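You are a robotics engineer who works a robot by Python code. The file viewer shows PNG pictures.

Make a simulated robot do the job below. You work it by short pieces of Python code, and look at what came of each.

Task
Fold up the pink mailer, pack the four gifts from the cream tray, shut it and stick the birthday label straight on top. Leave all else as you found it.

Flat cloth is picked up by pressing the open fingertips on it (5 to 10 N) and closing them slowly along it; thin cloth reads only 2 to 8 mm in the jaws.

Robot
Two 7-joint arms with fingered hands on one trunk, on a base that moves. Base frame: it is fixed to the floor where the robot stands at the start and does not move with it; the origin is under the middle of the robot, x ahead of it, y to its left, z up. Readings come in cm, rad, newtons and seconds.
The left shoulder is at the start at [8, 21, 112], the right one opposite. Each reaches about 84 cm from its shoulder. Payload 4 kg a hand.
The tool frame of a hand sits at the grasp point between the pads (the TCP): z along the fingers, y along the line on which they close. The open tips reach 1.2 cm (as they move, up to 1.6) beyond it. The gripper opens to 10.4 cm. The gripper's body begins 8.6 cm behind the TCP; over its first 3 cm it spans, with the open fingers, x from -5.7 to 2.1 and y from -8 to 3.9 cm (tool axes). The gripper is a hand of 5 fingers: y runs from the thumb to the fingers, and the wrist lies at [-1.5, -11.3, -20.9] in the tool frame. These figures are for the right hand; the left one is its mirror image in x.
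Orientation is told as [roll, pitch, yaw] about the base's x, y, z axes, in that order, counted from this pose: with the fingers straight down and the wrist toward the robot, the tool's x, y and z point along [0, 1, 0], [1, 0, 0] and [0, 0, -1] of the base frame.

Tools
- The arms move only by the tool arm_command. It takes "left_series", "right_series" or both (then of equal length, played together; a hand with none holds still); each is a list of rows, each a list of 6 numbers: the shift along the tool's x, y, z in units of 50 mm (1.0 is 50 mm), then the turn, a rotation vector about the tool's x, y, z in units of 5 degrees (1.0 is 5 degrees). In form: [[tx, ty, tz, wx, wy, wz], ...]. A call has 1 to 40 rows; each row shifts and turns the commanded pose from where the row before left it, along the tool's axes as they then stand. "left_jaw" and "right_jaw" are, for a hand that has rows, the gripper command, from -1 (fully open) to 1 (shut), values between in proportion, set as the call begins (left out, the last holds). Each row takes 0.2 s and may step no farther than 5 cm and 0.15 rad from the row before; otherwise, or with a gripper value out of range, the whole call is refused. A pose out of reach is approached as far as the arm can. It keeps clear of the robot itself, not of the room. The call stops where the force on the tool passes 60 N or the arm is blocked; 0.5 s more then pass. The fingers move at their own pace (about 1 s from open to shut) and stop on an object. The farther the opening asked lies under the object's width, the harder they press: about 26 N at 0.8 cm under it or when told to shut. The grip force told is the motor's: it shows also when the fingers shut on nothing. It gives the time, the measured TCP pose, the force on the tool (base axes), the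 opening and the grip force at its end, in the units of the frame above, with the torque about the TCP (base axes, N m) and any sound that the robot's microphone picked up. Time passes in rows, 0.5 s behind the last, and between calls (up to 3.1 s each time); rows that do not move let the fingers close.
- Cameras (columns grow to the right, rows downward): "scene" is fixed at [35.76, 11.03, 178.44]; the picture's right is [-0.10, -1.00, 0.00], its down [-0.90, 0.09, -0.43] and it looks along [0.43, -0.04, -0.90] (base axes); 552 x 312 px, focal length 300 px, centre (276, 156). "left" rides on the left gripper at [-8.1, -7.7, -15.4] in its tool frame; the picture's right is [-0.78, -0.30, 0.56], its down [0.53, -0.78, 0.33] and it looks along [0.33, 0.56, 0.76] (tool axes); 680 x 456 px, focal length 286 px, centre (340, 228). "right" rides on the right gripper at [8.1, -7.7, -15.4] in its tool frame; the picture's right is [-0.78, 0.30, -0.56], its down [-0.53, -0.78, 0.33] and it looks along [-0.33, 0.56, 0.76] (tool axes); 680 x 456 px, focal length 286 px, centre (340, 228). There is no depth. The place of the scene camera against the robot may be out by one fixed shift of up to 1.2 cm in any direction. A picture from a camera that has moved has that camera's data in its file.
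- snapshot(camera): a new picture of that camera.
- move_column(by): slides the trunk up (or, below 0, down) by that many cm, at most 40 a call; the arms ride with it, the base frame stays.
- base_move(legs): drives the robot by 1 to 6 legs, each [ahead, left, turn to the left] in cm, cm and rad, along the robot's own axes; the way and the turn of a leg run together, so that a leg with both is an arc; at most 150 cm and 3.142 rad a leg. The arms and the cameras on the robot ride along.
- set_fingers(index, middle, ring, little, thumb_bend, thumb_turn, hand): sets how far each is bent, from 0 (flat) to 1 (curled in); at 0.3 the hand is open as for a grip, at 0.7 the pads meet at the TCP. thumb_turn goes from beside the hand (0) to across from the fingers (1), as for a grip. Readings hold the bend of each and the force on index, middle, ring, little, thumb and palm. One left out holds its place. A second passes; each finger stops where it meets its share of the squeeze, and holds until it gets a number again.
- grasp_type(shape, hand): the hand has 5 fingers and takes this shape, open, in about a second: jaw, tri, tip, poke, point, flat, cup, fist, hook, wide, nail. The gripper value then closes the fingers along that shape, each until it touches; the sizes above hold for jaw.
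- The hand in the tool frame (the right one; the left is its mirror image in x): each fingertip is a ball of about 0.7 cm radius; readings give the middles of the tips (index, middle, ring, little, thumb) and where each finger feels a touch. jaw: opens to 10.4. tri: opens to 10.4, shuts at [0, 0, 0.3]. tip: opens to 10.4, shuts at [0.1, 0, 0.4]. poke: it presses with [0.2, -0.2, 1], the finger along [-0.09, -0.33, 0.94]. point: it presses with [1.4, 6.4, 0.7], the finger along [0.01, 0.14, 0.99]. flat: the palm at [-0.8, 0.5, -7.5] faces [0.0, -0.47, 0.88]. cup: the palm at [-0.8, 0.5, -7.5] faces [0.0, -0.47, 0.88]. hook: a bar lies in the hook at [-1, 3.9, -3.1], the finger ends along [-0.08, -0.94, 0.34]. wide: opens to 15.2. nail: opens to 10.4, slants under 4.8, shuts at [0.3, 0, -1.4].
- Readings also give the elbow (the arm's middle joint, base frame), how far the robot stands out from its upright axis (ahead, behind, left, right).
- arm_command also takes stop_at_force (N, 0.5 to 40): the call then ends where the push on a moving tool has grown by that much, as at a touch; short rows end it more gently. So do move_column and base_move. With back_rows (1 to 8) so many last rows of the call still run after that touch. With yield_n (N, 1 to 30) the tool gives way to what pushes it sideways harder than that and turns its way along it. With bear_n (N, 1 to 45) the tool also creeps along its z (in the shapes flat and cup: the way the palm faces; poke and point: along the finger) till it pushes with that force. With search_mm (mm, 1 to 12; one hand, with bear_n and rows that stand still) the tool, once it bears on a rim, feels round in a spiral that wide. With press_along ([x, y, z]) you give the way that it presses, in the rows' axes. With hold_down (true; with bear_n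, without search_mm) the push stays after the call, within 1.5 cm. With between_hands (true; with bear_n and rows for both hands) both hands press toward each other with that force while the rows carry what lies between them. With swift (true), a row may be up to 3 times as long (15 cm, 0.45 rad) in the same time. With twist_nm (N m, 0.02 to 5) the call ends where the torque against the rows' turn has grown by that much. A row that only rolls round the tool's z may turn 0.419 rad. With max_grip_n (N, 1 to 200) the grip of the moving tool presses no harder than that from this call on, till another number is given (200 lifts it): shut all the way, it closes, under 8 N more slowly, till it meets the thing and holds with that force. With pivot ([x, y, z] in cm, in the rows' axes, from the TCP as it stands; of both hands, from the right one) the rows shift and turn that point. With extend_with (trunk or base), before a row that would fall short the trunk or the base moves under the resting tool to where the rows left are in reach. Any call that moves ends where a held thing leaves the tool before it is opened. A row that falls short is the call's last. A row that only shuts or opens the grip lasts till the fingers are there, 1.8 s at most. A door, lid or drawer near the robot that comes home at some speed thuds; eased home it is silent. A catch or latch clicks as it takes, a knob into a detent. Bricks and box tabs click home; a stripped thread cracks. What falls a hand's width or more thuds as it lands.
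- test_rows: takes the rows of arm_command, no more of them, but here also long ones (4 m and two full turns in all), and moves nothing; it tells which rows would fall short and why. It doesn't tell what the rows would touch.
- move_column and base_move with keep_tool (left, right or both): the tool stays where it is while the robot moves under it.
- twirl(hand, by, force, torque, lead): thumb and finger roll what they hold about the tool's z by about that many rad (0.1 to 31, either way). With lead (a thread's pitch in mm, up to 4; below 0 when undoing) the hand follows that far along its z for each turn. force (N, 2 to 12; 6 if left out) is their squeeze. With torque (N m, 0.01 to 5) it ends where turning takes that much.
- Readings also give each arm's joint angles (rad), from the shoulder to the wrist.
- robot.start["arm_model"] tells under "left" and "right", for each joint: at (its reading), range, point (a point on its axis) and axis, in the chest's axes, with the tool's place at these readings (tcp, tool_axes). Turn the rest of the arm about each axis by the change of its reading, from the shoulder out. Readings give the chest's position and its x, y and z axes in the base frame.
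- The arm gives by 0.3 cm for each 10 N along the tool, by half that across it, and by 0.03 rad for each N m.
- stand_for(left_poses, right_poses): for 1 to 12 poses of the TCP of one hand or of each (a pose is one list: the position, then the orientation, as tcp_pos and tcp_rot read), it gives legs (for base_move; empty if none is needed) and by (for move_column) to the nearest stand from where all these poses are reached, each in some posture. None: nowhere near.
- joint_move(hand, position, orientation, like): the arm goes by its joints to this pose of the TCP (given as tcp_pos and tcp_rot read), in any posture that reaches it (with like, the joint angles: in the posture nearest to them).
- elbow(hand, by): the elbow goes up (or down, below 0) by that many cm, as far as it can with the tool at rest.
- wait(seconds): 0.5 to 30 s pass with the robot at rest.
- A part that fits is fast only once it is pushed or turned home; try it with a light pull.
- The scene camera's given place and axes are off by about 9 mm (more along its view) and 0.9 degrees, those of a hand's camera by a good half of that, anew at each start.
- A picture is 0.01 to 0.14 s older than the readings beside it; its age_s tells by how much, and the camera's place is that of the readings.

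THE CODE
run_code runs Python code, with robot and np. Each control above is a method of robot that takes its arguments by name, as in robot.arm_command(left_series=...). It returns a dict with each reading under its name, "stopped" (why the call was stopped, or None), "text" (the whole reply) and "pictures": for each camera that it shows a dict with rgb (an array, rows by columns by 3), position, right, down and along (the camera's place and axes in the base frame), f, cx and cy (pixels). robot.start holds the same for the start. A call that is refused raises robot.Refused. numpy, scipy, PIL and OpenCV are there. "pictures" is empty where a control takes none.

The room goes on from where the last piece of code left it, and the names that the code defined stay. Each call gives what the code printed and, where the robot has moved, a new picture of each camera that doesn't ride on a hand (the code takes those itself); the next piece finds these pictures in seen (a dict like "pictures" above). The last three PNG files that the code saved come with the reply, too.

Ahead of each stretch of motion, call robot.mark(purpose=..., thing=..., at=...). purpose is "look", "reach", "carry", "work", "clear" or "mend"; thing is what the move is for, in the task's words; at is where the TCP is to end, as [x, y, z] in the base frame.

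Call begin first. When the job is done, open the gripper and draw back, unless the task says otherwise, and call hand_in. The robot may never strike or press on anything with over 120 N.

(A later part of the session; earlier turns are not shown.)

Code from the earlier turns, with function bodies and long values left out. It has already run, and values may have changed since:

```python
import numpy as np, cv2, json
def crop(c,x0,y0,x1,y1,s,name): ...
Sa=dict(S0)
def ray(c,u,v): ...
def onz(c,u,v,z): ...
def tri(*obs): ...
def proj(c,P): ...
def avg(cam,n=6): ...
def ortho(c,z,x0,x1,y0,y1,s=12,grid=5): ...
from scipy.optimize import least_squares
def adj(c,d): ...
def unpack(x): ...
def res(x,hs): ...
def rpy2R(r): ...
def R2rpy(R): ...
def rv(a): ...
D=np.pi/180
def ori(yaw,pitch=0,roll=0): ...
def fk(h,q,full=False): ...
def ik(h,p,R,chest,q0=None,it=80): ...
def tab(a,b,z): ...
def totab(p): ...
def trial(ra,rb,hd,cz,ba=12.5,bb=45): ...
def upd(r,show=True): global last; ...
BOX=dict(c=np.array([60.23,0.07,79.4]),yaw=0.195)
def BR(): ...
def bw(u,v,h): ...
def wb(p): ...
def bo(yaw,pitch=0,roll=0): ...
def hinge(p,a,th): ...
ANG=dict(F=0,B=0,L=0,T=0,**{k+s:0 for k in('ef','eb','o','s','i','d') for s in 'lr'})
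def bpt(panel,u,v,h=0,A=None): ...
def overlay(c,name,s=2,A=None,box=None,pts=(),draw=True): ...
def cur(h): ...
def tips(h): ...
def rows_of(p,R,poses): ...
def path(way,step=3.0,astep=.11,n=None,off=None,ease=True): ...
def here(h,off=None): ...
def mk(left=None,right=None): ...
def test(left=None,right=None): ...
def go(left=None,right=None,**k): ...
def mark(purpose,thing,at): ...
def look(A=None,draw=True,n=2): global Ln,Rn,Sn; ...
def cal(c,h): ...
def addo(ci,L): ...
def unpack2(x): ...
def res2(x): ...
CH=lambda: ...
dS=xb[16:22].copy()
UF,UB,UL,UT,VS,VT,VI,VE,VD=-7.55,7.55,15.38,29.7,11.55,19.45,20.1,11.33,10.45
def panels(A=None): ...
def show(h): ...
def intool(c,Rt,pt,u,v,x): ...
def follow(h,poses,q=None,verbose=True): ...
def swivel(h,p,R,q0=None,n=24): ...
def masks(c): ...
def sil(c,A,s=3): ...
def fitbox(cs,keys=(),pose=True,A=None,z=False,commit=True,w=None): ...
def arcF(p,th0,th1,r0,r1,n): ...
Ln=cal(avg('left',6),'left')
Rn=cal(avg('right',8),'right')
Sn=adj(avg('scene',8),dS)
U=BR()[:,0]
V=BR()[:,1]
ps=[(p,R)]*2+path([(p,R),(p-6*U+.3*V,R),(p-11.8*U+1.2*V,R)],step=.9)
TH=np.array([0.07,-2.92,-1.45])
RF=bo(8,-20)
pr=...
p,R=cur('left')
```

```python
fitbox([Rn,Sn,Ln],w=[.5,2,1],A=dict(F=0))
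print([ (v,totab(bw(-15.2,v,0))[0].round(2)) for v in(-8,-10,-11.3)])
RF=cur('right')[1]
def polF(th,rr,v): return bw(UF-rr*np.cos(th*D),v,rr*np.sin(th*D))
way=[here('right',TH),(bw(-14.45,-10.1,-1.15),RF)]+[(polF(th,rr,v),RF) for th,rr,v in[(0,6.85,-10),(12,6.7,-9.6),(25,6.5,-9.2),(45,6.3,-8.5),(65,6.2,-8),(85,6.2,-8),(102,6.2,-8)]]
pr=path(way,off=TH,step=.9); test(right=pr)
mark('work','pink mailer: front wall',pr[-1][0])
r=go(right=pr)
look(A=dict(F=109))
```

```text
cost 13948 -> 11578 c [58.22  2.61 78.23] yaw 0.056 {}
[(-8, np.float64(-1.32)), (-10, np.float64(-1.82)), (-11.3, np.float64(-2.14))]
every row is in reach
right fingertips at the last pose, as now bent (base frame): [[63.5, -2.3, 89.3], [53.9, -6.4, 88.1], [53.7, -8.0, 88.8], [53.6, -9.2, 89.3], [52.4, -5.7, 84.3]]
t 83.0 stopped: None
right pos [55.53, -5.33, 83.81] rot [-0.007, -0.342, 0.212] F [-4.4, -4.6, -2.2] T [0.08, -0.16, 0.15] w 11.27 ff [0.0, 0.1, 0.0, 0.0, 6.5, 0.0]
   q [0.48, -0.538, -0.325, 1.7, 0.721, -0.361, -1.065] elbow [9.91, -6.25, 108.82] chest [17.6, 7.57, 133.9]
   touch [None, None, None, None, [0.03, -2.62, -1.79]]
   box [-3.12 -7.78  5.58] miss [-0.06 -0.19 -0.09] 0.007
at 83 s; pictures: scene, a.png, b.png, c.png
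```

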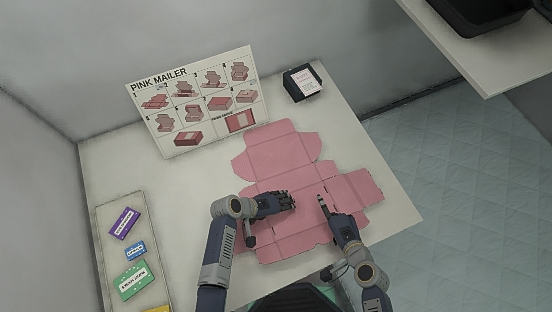

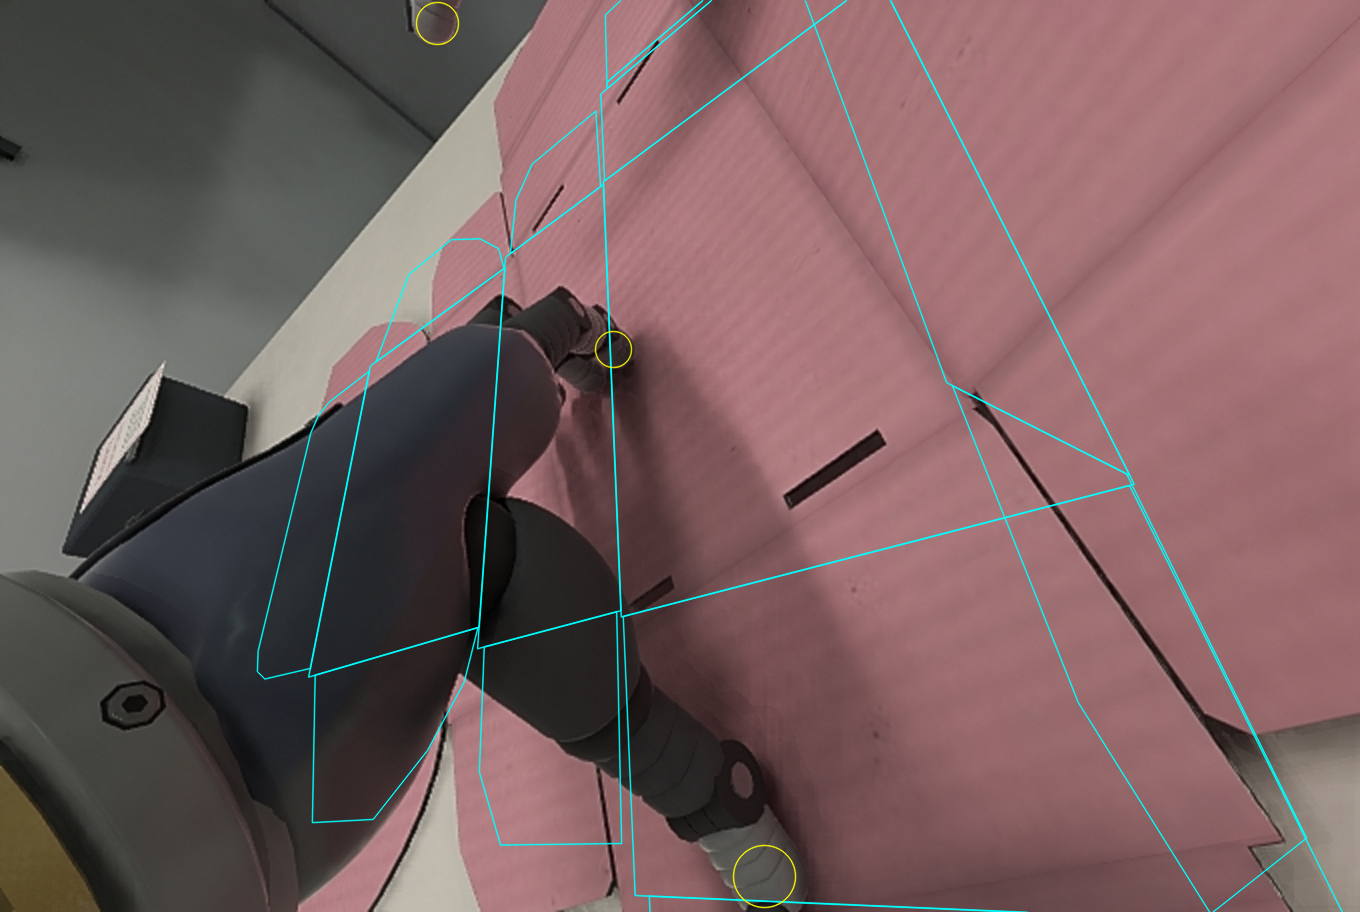

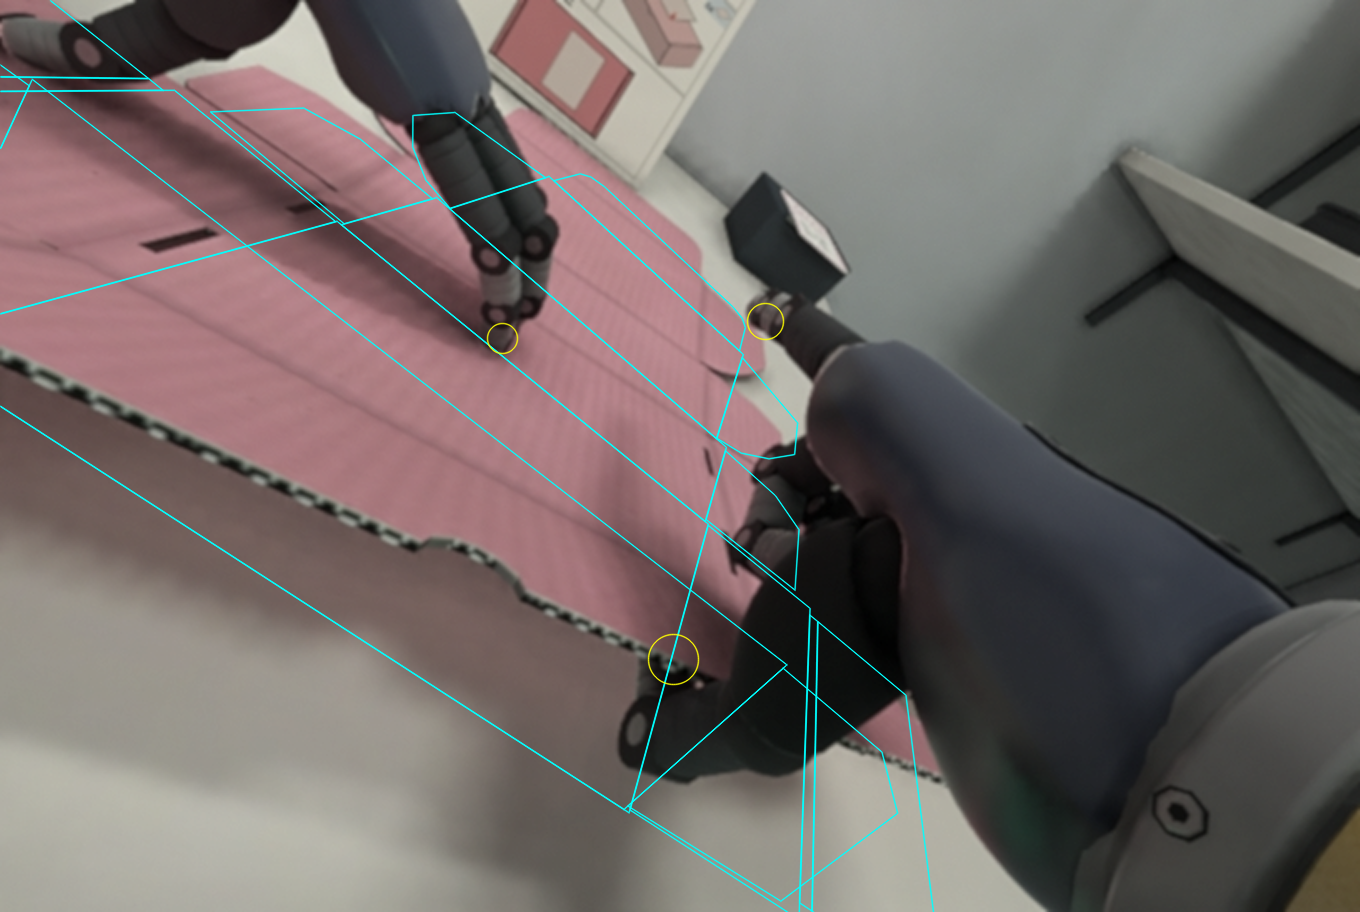

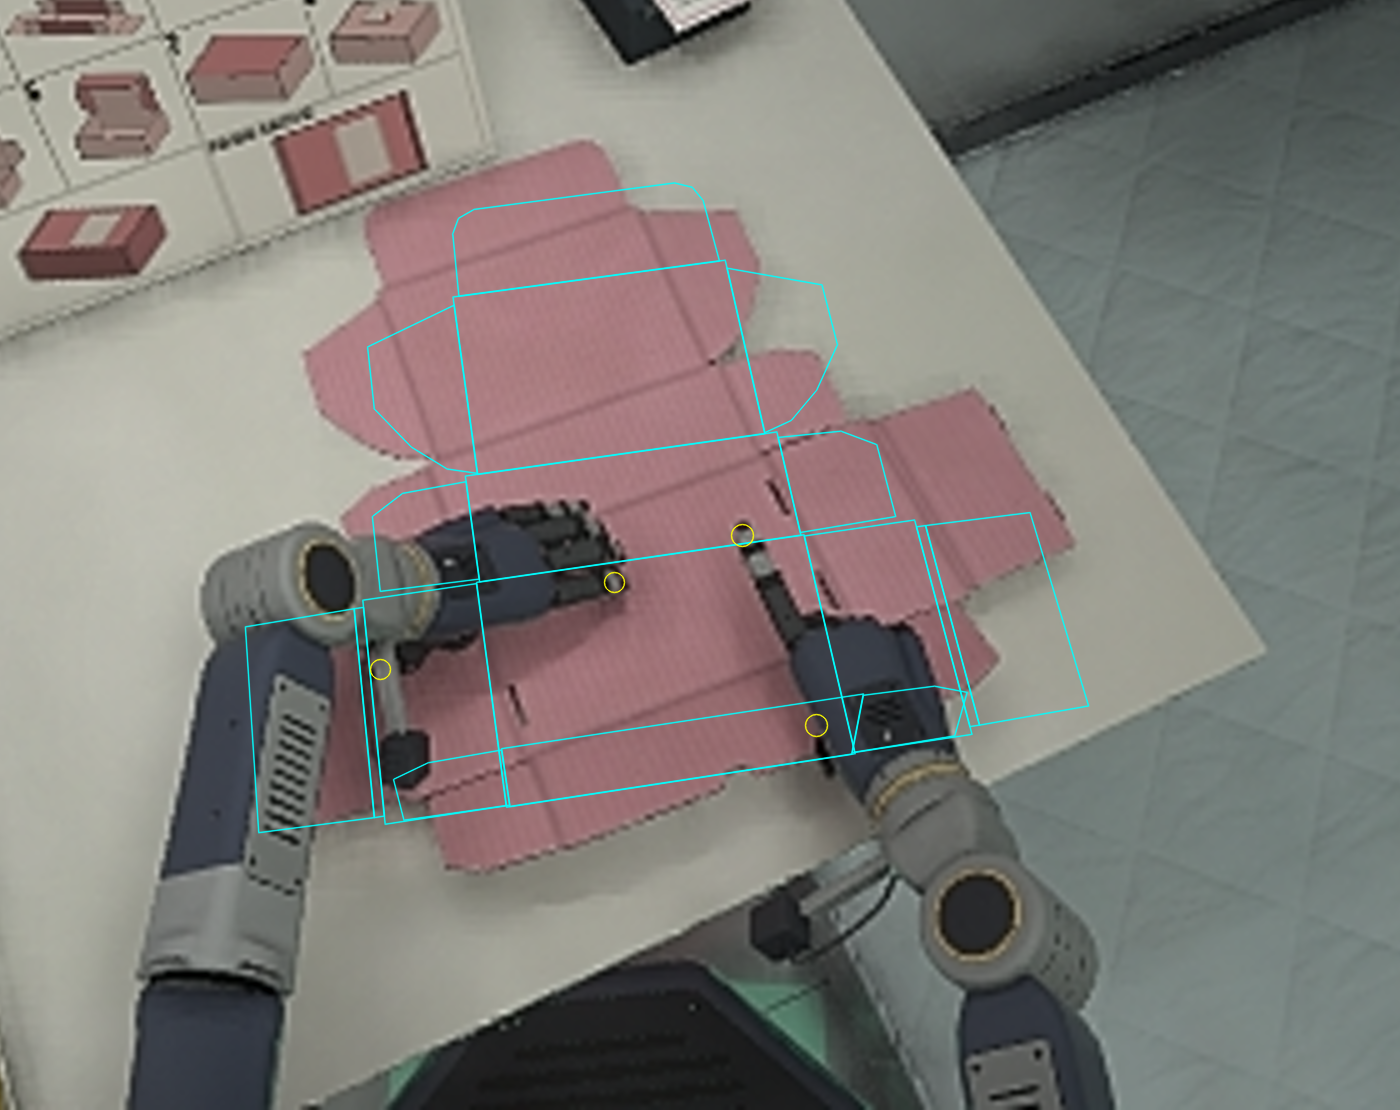

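```python
show('left')
Sn=adj(avg('scene',8),dS);Rn=cal(avg('right',5),'right');Ln=cal(avg('left',4),'left')
crop(Sn,200,95,400,280,7.5,'c.png'); crop(Rn,0,0,680,456,2,'b.png'); crop(Ln,0,0,680,456,2,'a.png')
d=np.abs(Sn['rgb'][40:115,120:275].astype(float)-Sa['rgb'][40:115,120:275]).mean(); print('card diff',d)
```

```text
left pos [61.62, 13.17, 78.97] rot [0.01, -0.013, -1.266] F [4.7, 2.2, 8.8] T [-0.12, 0.0, 0.12] w 15.16 ff [3.1, 2.8, 0.0, 0.0, 4.1, 0.0]
   q [0.04, 0.208, -0.202, 1.152, 0.696, -1.114, -1.344] elbow [30.02, 29.24, 103.95] chest [17.6, 7.57, 133.9]
   touch [[-0.84, 8.51, -0.93], [0.6, 8.77, -0.66], None, None, [-0.08, -8.4, -0.95]]
card diff 5.253046594982079
at 83 s; pictures: c.png, b.png, a.png
```

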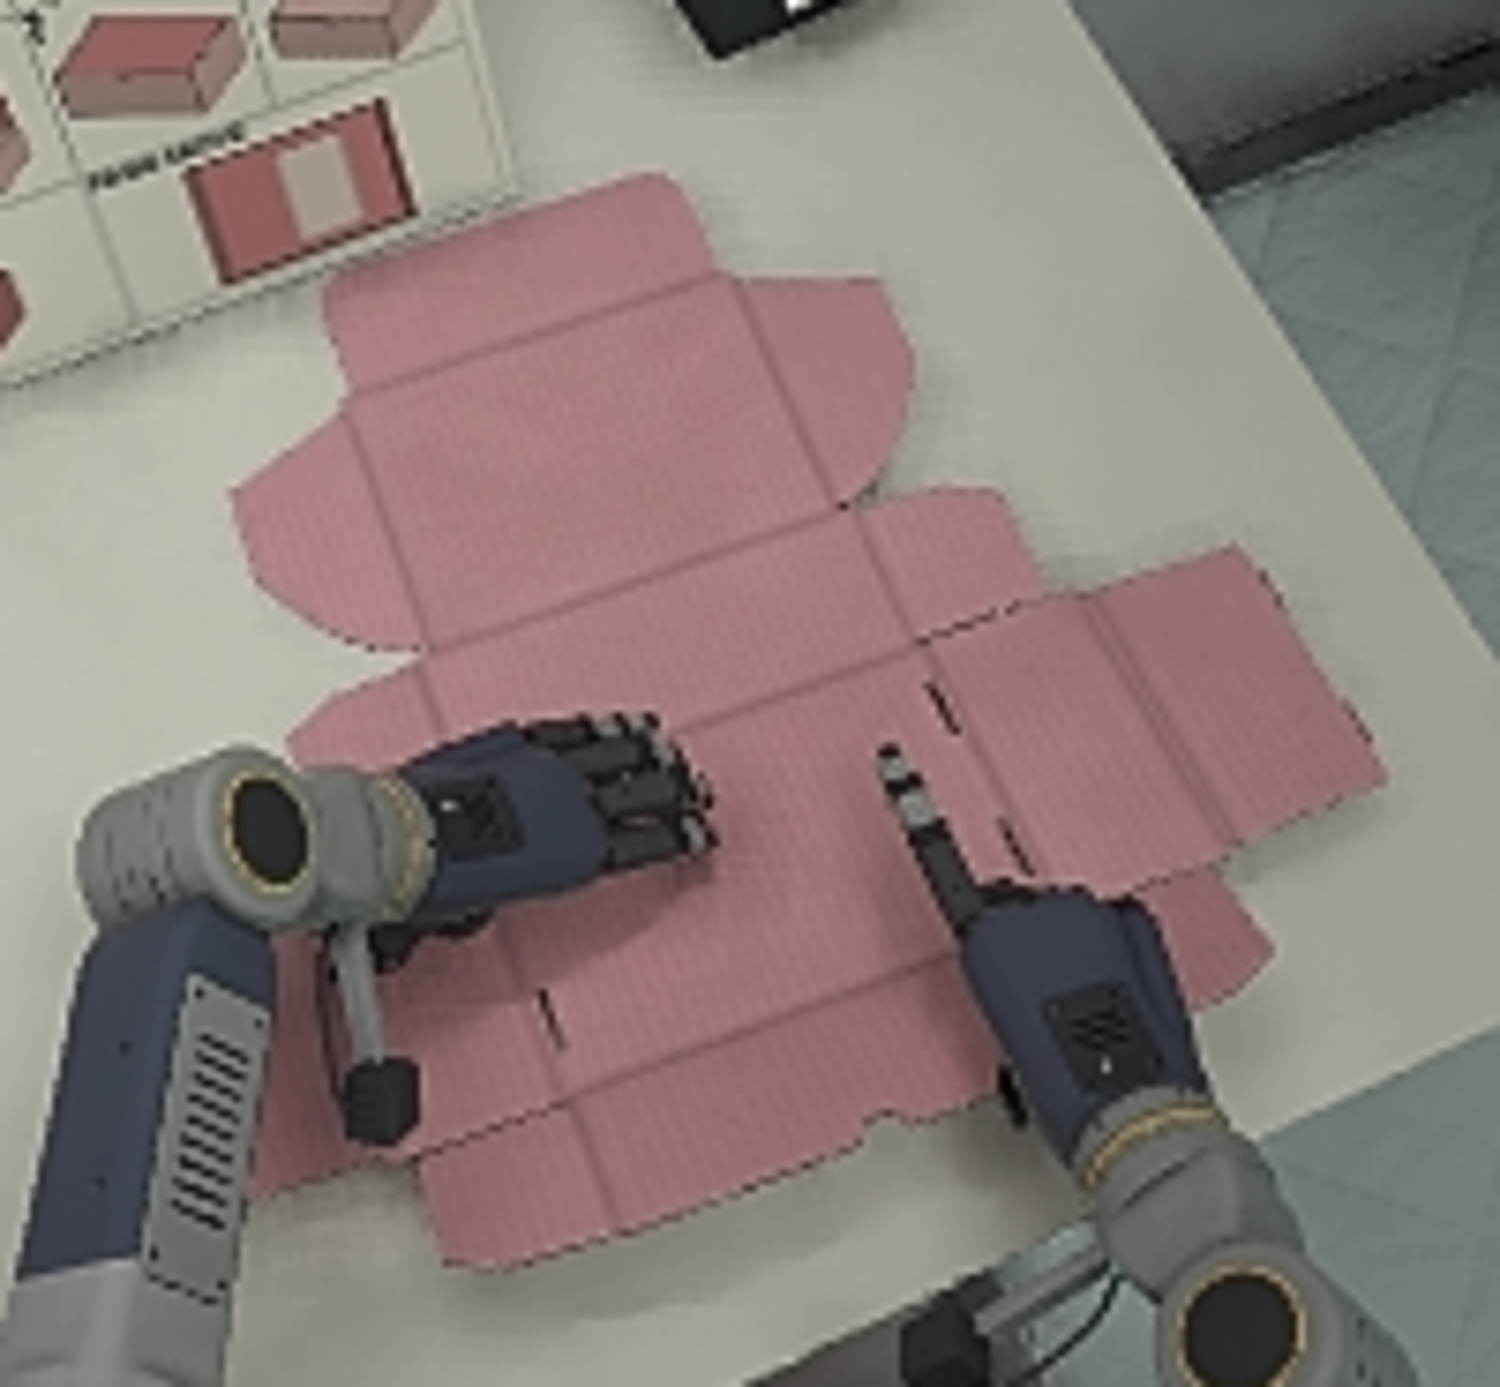

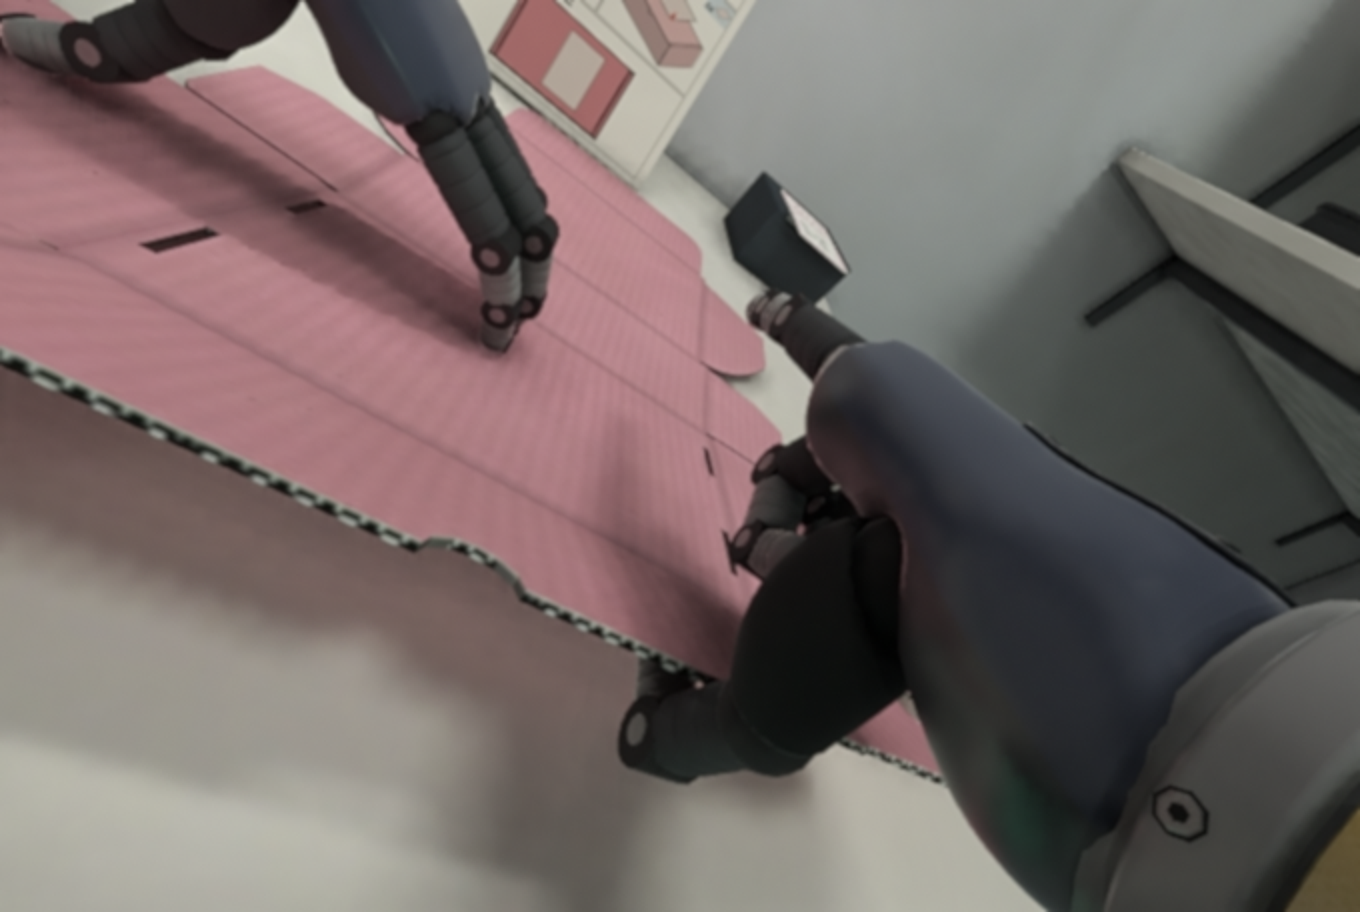

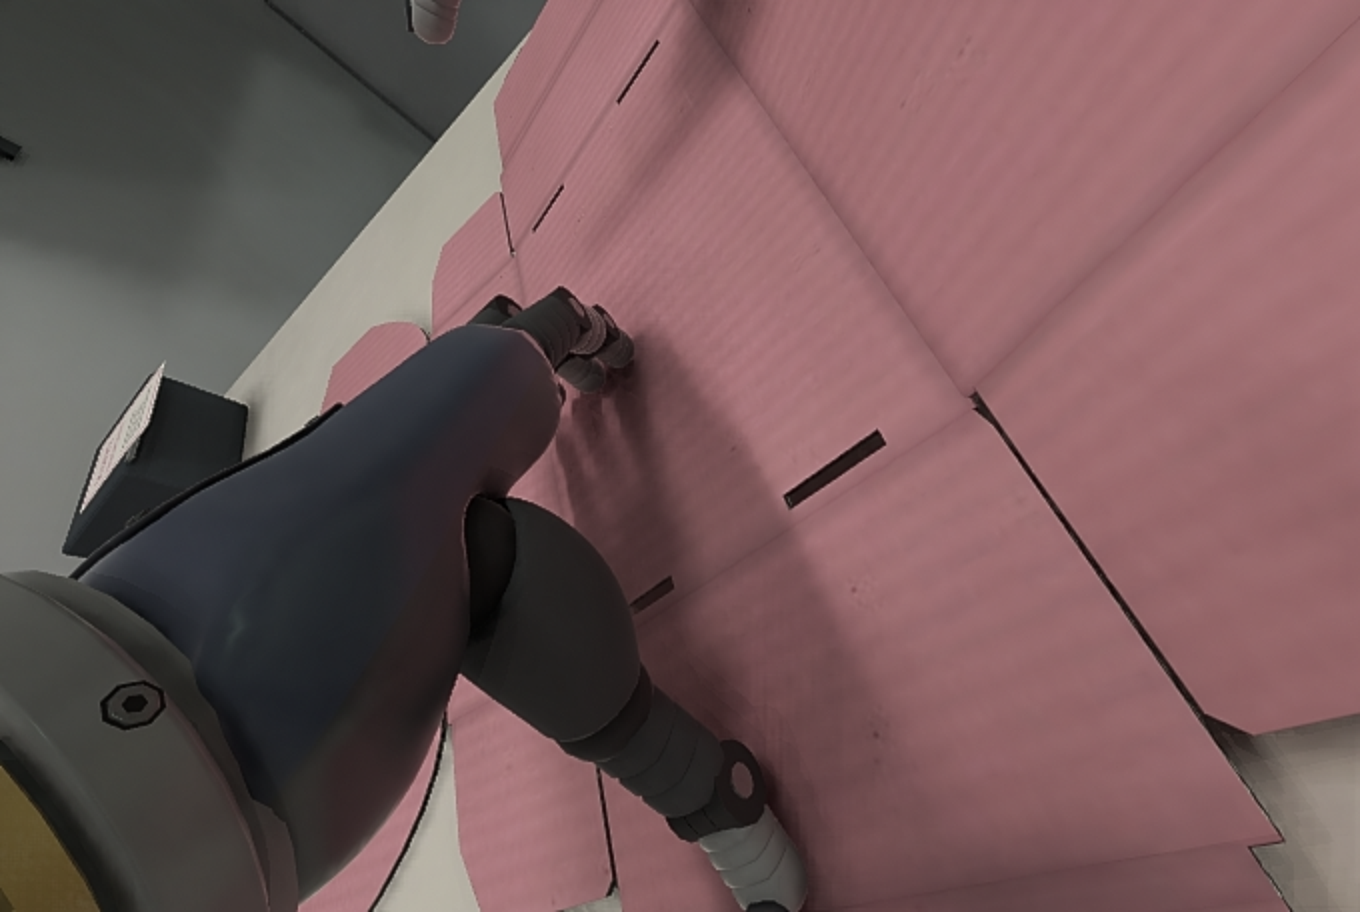

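```python
BOX['tilt']=np.zeros(2)
def BR(): return rv([0,0,BOX['yaw']])@rv([0,BOX['tilt'][0],0])@rv([BOX['tilt'][1],0,0])
PT=dict(sb=('base',7.57,11.36),sf=('base',-7.56,11.36),slb=('base',3.92,10.87),slf=('base',-3.92,10.87),notch=('B',15.38,10.55),tuck=('L',29.61,10.41),dA=('d',26.53,17.25),dB=('d',21.5,17.23),
 be=('eb',13.35,18.17),tb=('o',7.44,19.47),tf=('o',-7.48,19.46),ib=('i',6.79,27.58),fe=('ef',-13.37,18.24),fw=('F',-15.17,11.36),fn=('F',-15.17,1.27),bw=('B',15.2,11.36),
 fe0=('ef',-8.4,18.22),be0=('eb',8.4,18.22),fe1=('ef',-14.8,15.9),be1=('eb',14.8,15.9),tk=('T',36.4,9.2),sib=('i',6.95,20.1),sif=('i',-6.95,20.1))
PT['if']=('i',-6.79,27.58)
def named(n,s,T):
    pn,u,v=PT[n]
    if pn not in('base','F','B','L','T'): pn+='l' if s>0 else 'r'
    return BOX['c']+BR()@(T[pn]@np.array([u,v*s,0,1.]))[:3]
def fitpts(O,keys=(),pose=3,A=None,prior=30,commit=True):
    "O: list of (cam,name,side,u,v); pose 0 none, 3 planar, 6 full"
    A=dict(ANG,**(A or {})); old=(BOX['c'].copy(),BOX['yaw'],BOX['tilt'].copy())
    def setx(x):
        if pose>=3: BOX['c']=old[0]+[x[0],x[1],x[3] if pose==6 else 0]; BOX['yaw']=old[1]+x[2]
        if pose==6: BOX['tilt']=old[2]+x[4:6]
        return dict(A,**{k:A[k]+x[pose+j] for j,k in enumerate(keys)})
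    def rs(x):
        T=panels(setx(x))[1]; r=[]
        for c,n,s,u,v in O:
            P=named(n,s,T); r+=list((proj(c,P)-[u,v])*np.linalg.norm(P-c['position'])/c['f']/.2)
        return np.r_[r,x[pose:]/prior]
    f=least_squares(rs,np.zeros(pose+len(keys)),loss='soft_l1'); a=setx(f.x)
    sd=np.sqrt(np.diag(np.linalg.pinv(f.jac.T@f.jac)))
    print('rms cm %.2f'%(.2*np.sqrt(np.mean(f.fun[:2*len(O)]**2))),'c',BOX['c'].round(2),'yaw %.3f'%BOX['yaw'],'tilt deg',(BOX['tilt']/D).round(1),{k:'%.0f+-%.0f'%(a[k],sd[pose+j]) for j,k in enumerate(keys)})
    e=np.hypot(*f.fun[:2*len(O)].reshape(-1,2).T)*.2
    print('  worst',[(O[i][1],O[i][2],round(e[i],2)) for i in np.argsort(-e)[:4]])
    if commit: ANG.update(a)
    else: BOX['c'],BOX['yaw'],BOX['tilt']=old
    return a
def ob(c,x0,y0,s,L): return [(c,n,g,x0+u/s,y0+v/s) for n,g,u,v in L]
O=ob(Sn,200,95,7.5,[('sb',-1,920,642),('notch',-1,843,508),('tuck',-1,735,270),('dA',-1,882,278),('dB',-1,916,360),('be',-1,998,491),('ib',-1,1233,544),('if',-1,1388,777),('tf',-1,1228,851),('fe',-1,1274,948),('slb',-1,943,707),('slf',-1,1016,844),('sf',1,567,1103),('slf',1,552,1020),('fw',1,625,1230),('fe',1,443,1264),('notch',1,425,652),('dA',1,230,490),('dB',1,253,578),('be',1,287,742),('tuck',1,345,398),('fn',1,862,1140),('fn',-1,917,1122)])
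O+=ob(Ln,0,0,2,[('sf',1,978,400),('slf',1,835,468),('sb',-1,512,254),('slb',-1,548,208),('slf',-1,638,72),('tf',1,1283,843),('ib',-1,494,104),('notch',-1,428,337),('notch',1,447,722)])
O+=ob(Rn,0,0,2,[('slf',1,180,240),('slb',1,307,207),('slb',-1,709,461),('notch',-1,703,365),('fn',1,415,545),('fn',-1,522,595),('sb',1,338,190)])
BOX['c']=np.array([64,4,80.]);BOX['yaw']=.23
a=fitpts(O,['F','B','L','ol','or','dl','dr'],6)
T=panels()[1]
for n,s in[('sf',1),('sf',-1),('sb',1),('sb',-1),('notch',1),('notch',-1),('tuck',1),('tuck',-1),('tk',1),('tk',-1),('if',1),('ib',1),('ib',-1),('fw',-1),('fw',1)]: P=named(n,s,T); print(n,s,P.round(1),totab(P).round(1))
print([wb(t).round(1) for t in tips('left')],wb(tips('right')[4]))
```

```text
rms cm 0.21 c [62.33  2.91 80.47] yaw 0.249 tilt deg [12.4 -1.4] {'F': '23+-2', 'B': '11+-2', 'L': '1+-2', 'ol': '4+-6', 'or': '-0+-1', 'dl': '5+-3', 'dr': '1+-3'}
  worst [('notch', 1, np.float64(0.78)), ('slf', 1, np.float64(0.67)), ('slb', 1, np.float64(0.57)), ('fn', -1, np.float64(0.56))]
sf 1 [52.3 12.1 81.8] [12.6 47.  81.8]
sf -1 [58.  -9.9 82.4] [11.4 24.3 82.4]
sb 1 [66.6 15.7 78.6] [27.4 46.1 78.6]
sb -1 [72.3 -6.3 79.1] [26.2 23.4 79.1]
notch 1 [74.4 16.9 78.5] [35.2 44.8 78.5]
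notch -1 [79.7 -3.5 79. ] [34.  23.8 79. ]
tuck 1 [88.2 20.3 78.5] [49.4 43.9 78.5]
tuck -1 [93.4  0.2 79. ] [48.2 23.2 79. ]
tk 1 [95.1 20.9 78.6] [56.1 42.4 78.6]
tk -1 [99.7  3.1 79. ] [55.1 24.  79. ]
if 1 [49.2 28.  82.4] [14.5 63.1 82.4]
ib 1 [62.1 31.3 79.5] [27.8 62.3 79.5]
ib -1 [ 75.7 -22.2  79.6] [24.5  7.3 79.6]
fw -1 [ 52.  -11.4  86.7] [ 5.2 24.7 86.7]
fw 1 [46.3 10.6 86.2] [ 6.4 47.4 86.2]
[array([1.7, 1.9, 0.5]), array([3.2, 1.9, 0.7]), array([4.9, 1.9, 1.5]), array([6.1, 2.6, 3.8]), array([ 1.4, 18.5,  0.7])] [-12.42736552  -6.19310952   0.89595676]
at 83 s; pictures: none, as the robot has not moved
```

```python
bc=(named('sb',1,T)+named('sb',-1,T))/2
BOX['tilt']=np.zeros(2); BOX['c']=np.r_[(bc-7.57*BR()[:,0])[:2],78.23]
ANG.update({k:0 for k in ANG}); print(BOX, wb(tips('right')[4]))
RF=cur('right')[1]
pr=path([here('right',TH),(polF(40,6.3,-5.6),RF)],off=TH,step=.6)
mark('mend','pink mailer: front wall',pr[-1][0])
r=go(right=pr); show('left')
p,R=cur('left'); r=go(left=[(p,R)]*7,bear_n=22,hold_down=True); show('right')
look(A=dict(F=48))
```

```text
{'c': array([62.15587107,  2.86254469, 78.23      ]), 'yaw': np.float64(0.24859254155129917), 'tilt': array([0., 0.])} [-11.74074241  -6.16953674   5.92096795]
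t 84.8 stopped: None
right pos [54.8, -4.73, 81.98] rot [-0.005, -0.342, 0.211] F [-1.6, -1.6, -3.8] T [0.03, -0.12, 0.06] w 11.19 ff [0.0, 0.1, 0.0, 0.0, 3.6, 0.1]
   q [0.407, -0.527, -0.298, 1.634, 0.819, -0.283, -1.127] elbow [9.81, -7.53, 108.74] chest [17.61, 7.62, 133.85]
   touch [None, None, None, None, [0.05, -2.56, -1.93]]
   box [-9.   -5.55  3.75] miss [0.08 0.28 0.09] 0.002
left pos [61.3, 13.0, 78.45] rot [0.005, -0.012, -1.274] F [1.0, 0.9, 7.7] T [-0.1, 0.01, 0.03] w 15.2 ff [0.8, 3.9, 0.1, 0.1, 3.5, 0.1]
   q [0.038, 0.208, -0.204, 1.14, 0.698, -1.112, -1.353] elbow [29.87, 29.26, 104.24] chest [17.61, 7.62, 133.85]
   touch [[-0.84, 8.28, -0.88], [0.75, 8.74, -0.6], None, None, [-0.2, -8.26, -0.89]]
t 86.7 stopped: None
left pos [61.16, 13.08, 77.82] rot [0.01, -0.018, -1.267] F [-2.5, 1.3, 19.5] T [-0.12, -0.1, 0.2] w 15.2 ff [0.9, 9.1, 0.0, 0.1, 8.8, 0.0]
   q [0.037, 0.209, -0.202, 1.11, 0.712, -1.082, -1.368] elbow [29.86, 29.21, 104.24] chest [17.45, 7.58, 134.04]
   touch [[-0.7, 8.31, -0.85], [0.74, 8.78, -0.73], None, None, [-0.08, -8.52, -1.1]]
   box [ 1.55 10.15 -0.41] miss [-0.14  0.08 -0.63] 0.011
right pos [54.71, -4.73, 81.84] rot [-0.005, -0.344, 0.211] F [-0.6, -1.7, -5.3] T [0.05, -0.16, 0.03] w 11.28 ff [0.0, 0.1, 0.1, 0.0, 5.2, 0.0]
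   q [0.4, -0.525, -0.297, 1.627, 0.824, -0.274, -1.131] elbow [9.67, -7.5, 109.02] chest [17.45, 7.58, 134.04]
   touch [None, None, None, None, [0.06, -2.61, -1.7]]
at 87 s; pictures: scene, a.png, b.png, c.png
```

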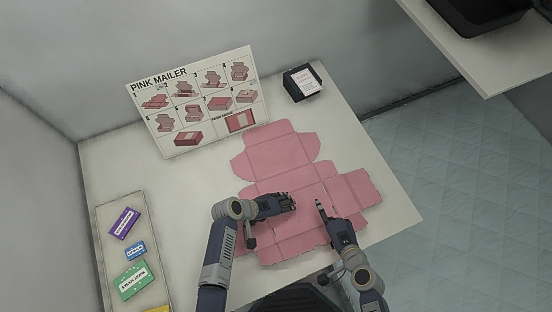

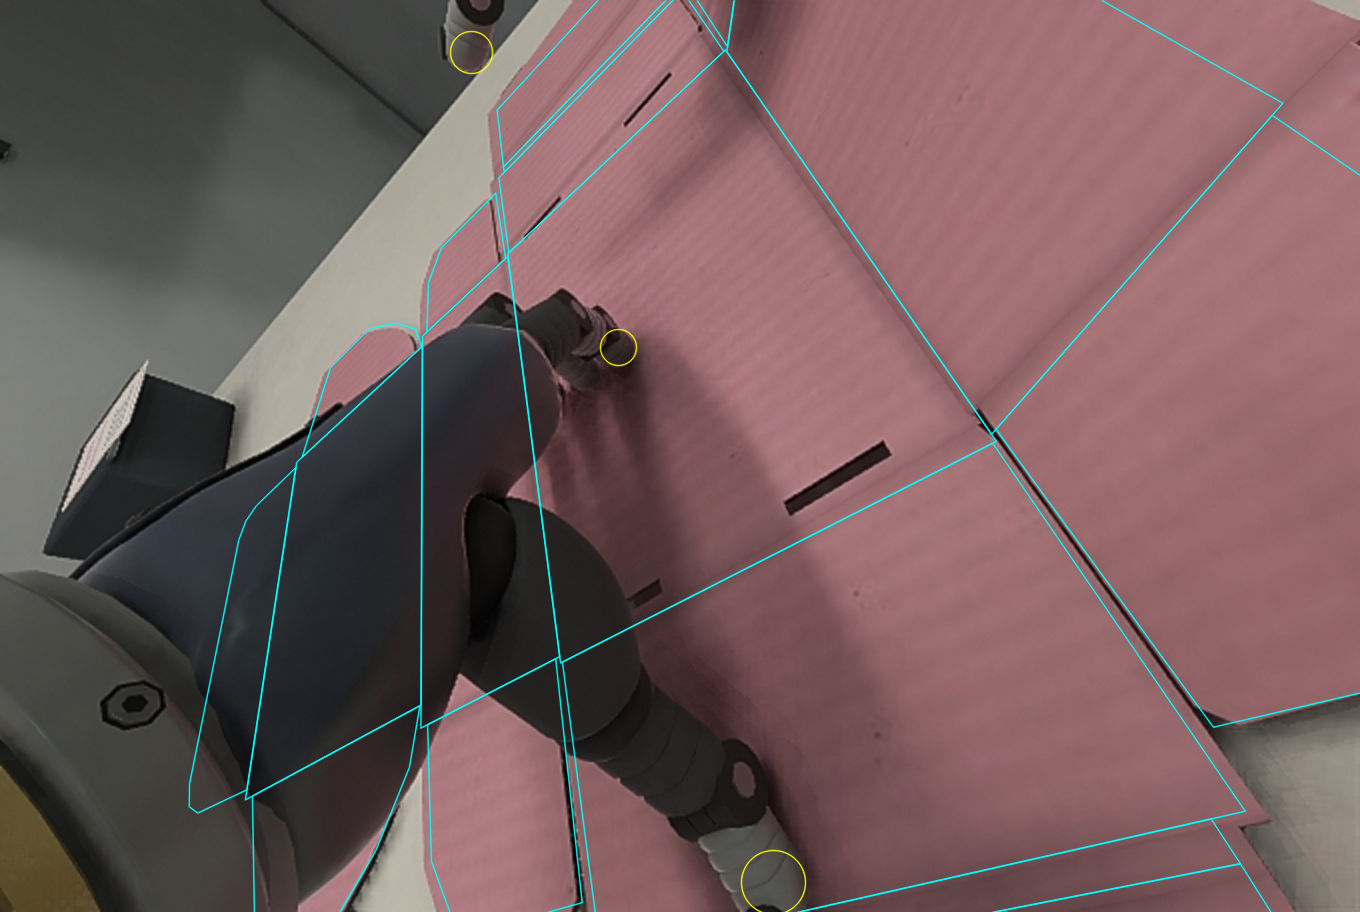

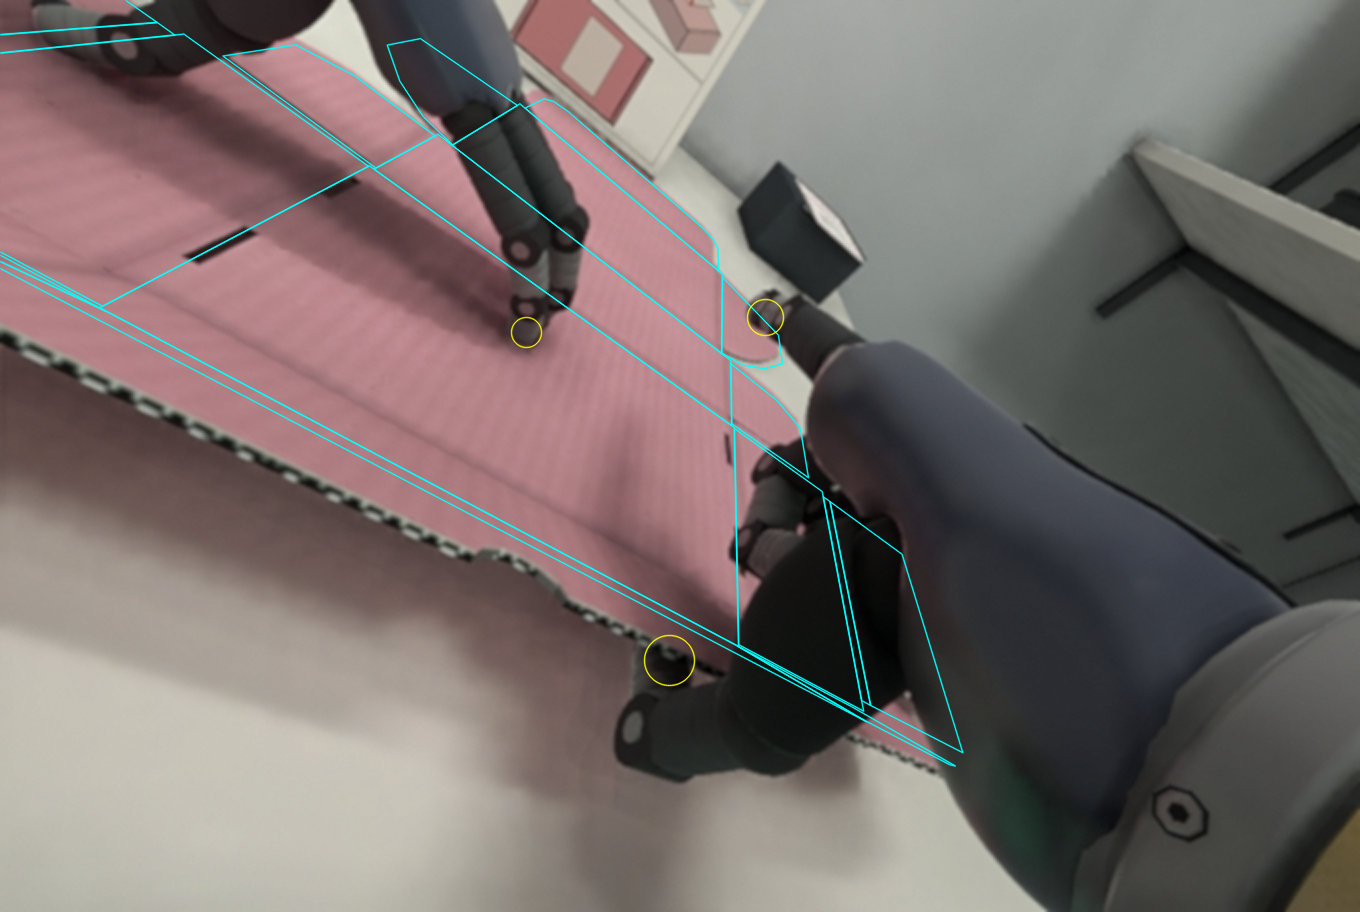

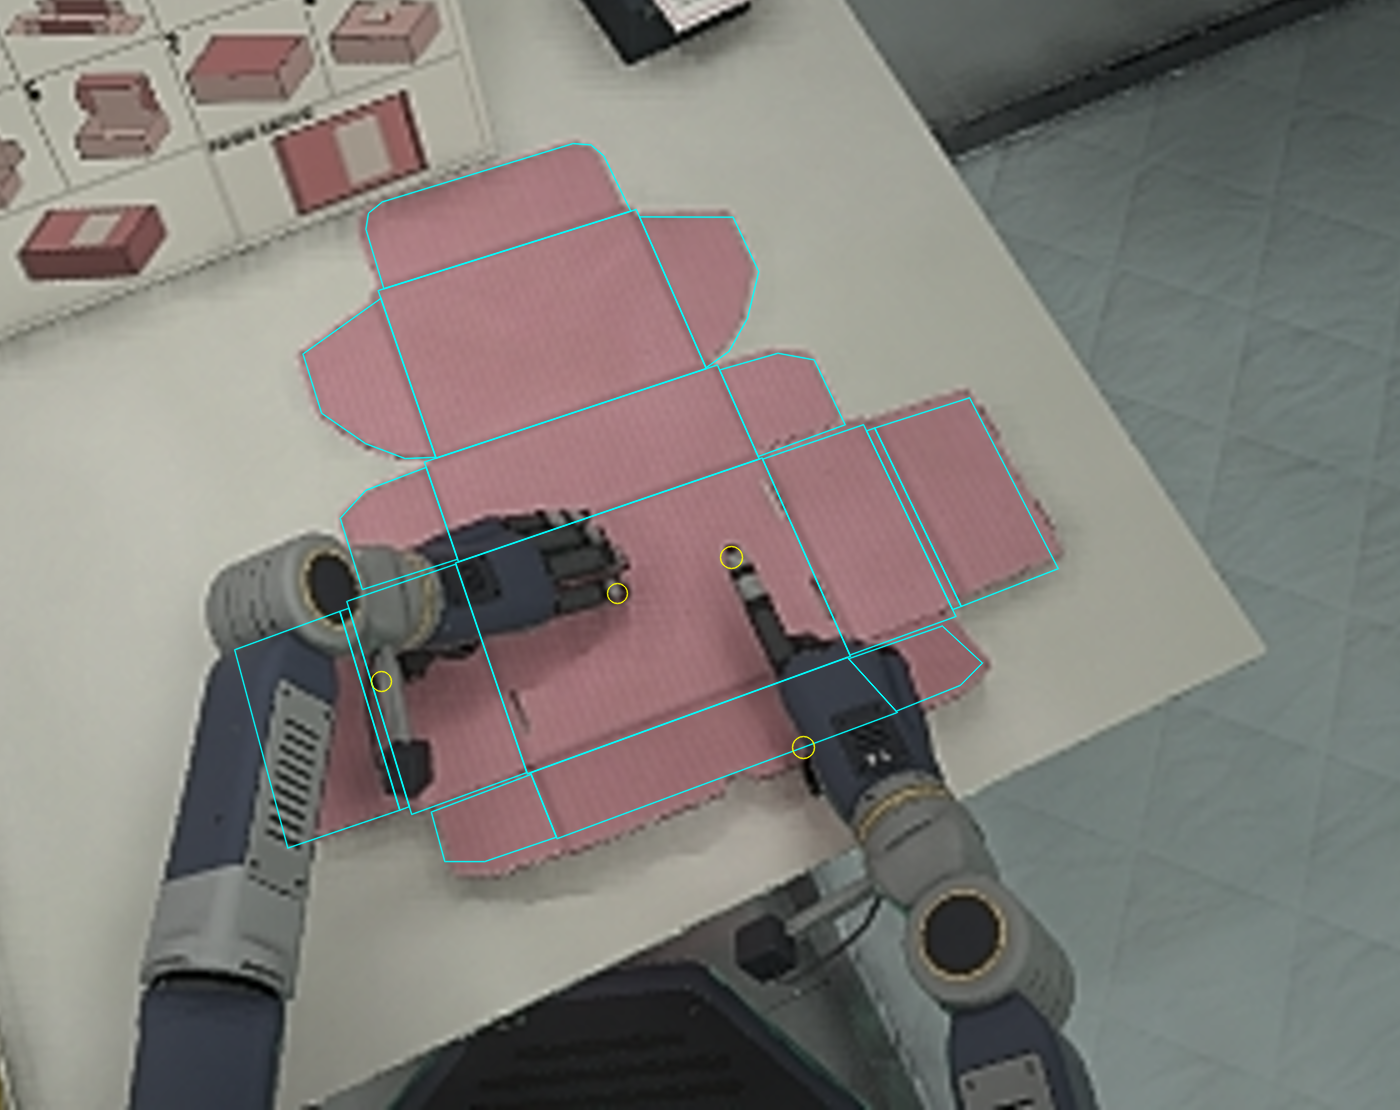

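```python
LM=np.array([1.09,8.18,-1.19])
q0,R=here('left',LM); print(wb(q0))
U,V=BR()[:,0],BR()[:,1]
R2_=bo(-88,7,2)
ps=path([(q0,R),(q0-2.2*U-1.5*V,R2_)],off=LM,n=8)
mark('mend','pink mailer: base',ps[-1][0])
r=go(left=ps+[ps[-1]]*2,bear_n=20,hold_down=True); show('right'); print([wb(t).round(1) for t in tips('left')])
look(A=dict(F=48))
```

```text
[3.07512058 2.06323858 0.93787784]
t 89.2 stopped: None
left pos [60.43, 11.49, 78.15] rot [0.053, 0.062, -1.259] F [6.6, 5.4, 19.3] T [-1.61, -0.61, 0.7] w 15.19 ff [0.8, 18.5, 0.0, 0.0, 0.0, 0.1]
   q [-0.03, 0.182, -0.251, 1.185, 0.574, -1.044, -1.208] elbow [28.85, 28.99, 103.9] chest [17.56, 7.68, 133.82]
   touch [[-0.71, 8.28, -0.77], [0.82, 8.91, -0.79], None, None, None]
   box [ 0.45  8.79 -0.08] miss [ 0.88  0.22 -0.8 ] 0.068
right pos [54.77, -4.75, 81.91] rot [-0.005, -0.342, 0.211] F [-2.5, -1.9, -3.4] T [0.0, -0.12, 0.02] w 11.28 ff [0.0, 0.0, 0.0, 0.0, 4.4, 0.0]
   q [0.403, -0.525, -0.297, 1.63, 0.82, -0.281, -1.127] elbow [10.0, -7.34, 108.95] chest [17.56, 7.68, 133.82]
   touch [None, None, None, None, [0.1, -2.49, -1.54]]
[array([0.3, 0.5, 0.7]), array([2.1, 0.3, 0.9]), array([3.7, 0.5, 1.3]), array([5.3, 1.1, 3.4]), array([-0.1, 17.1,  2. ])]
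at 89 s; pictures: scene, a.png, b.png, c.png
```

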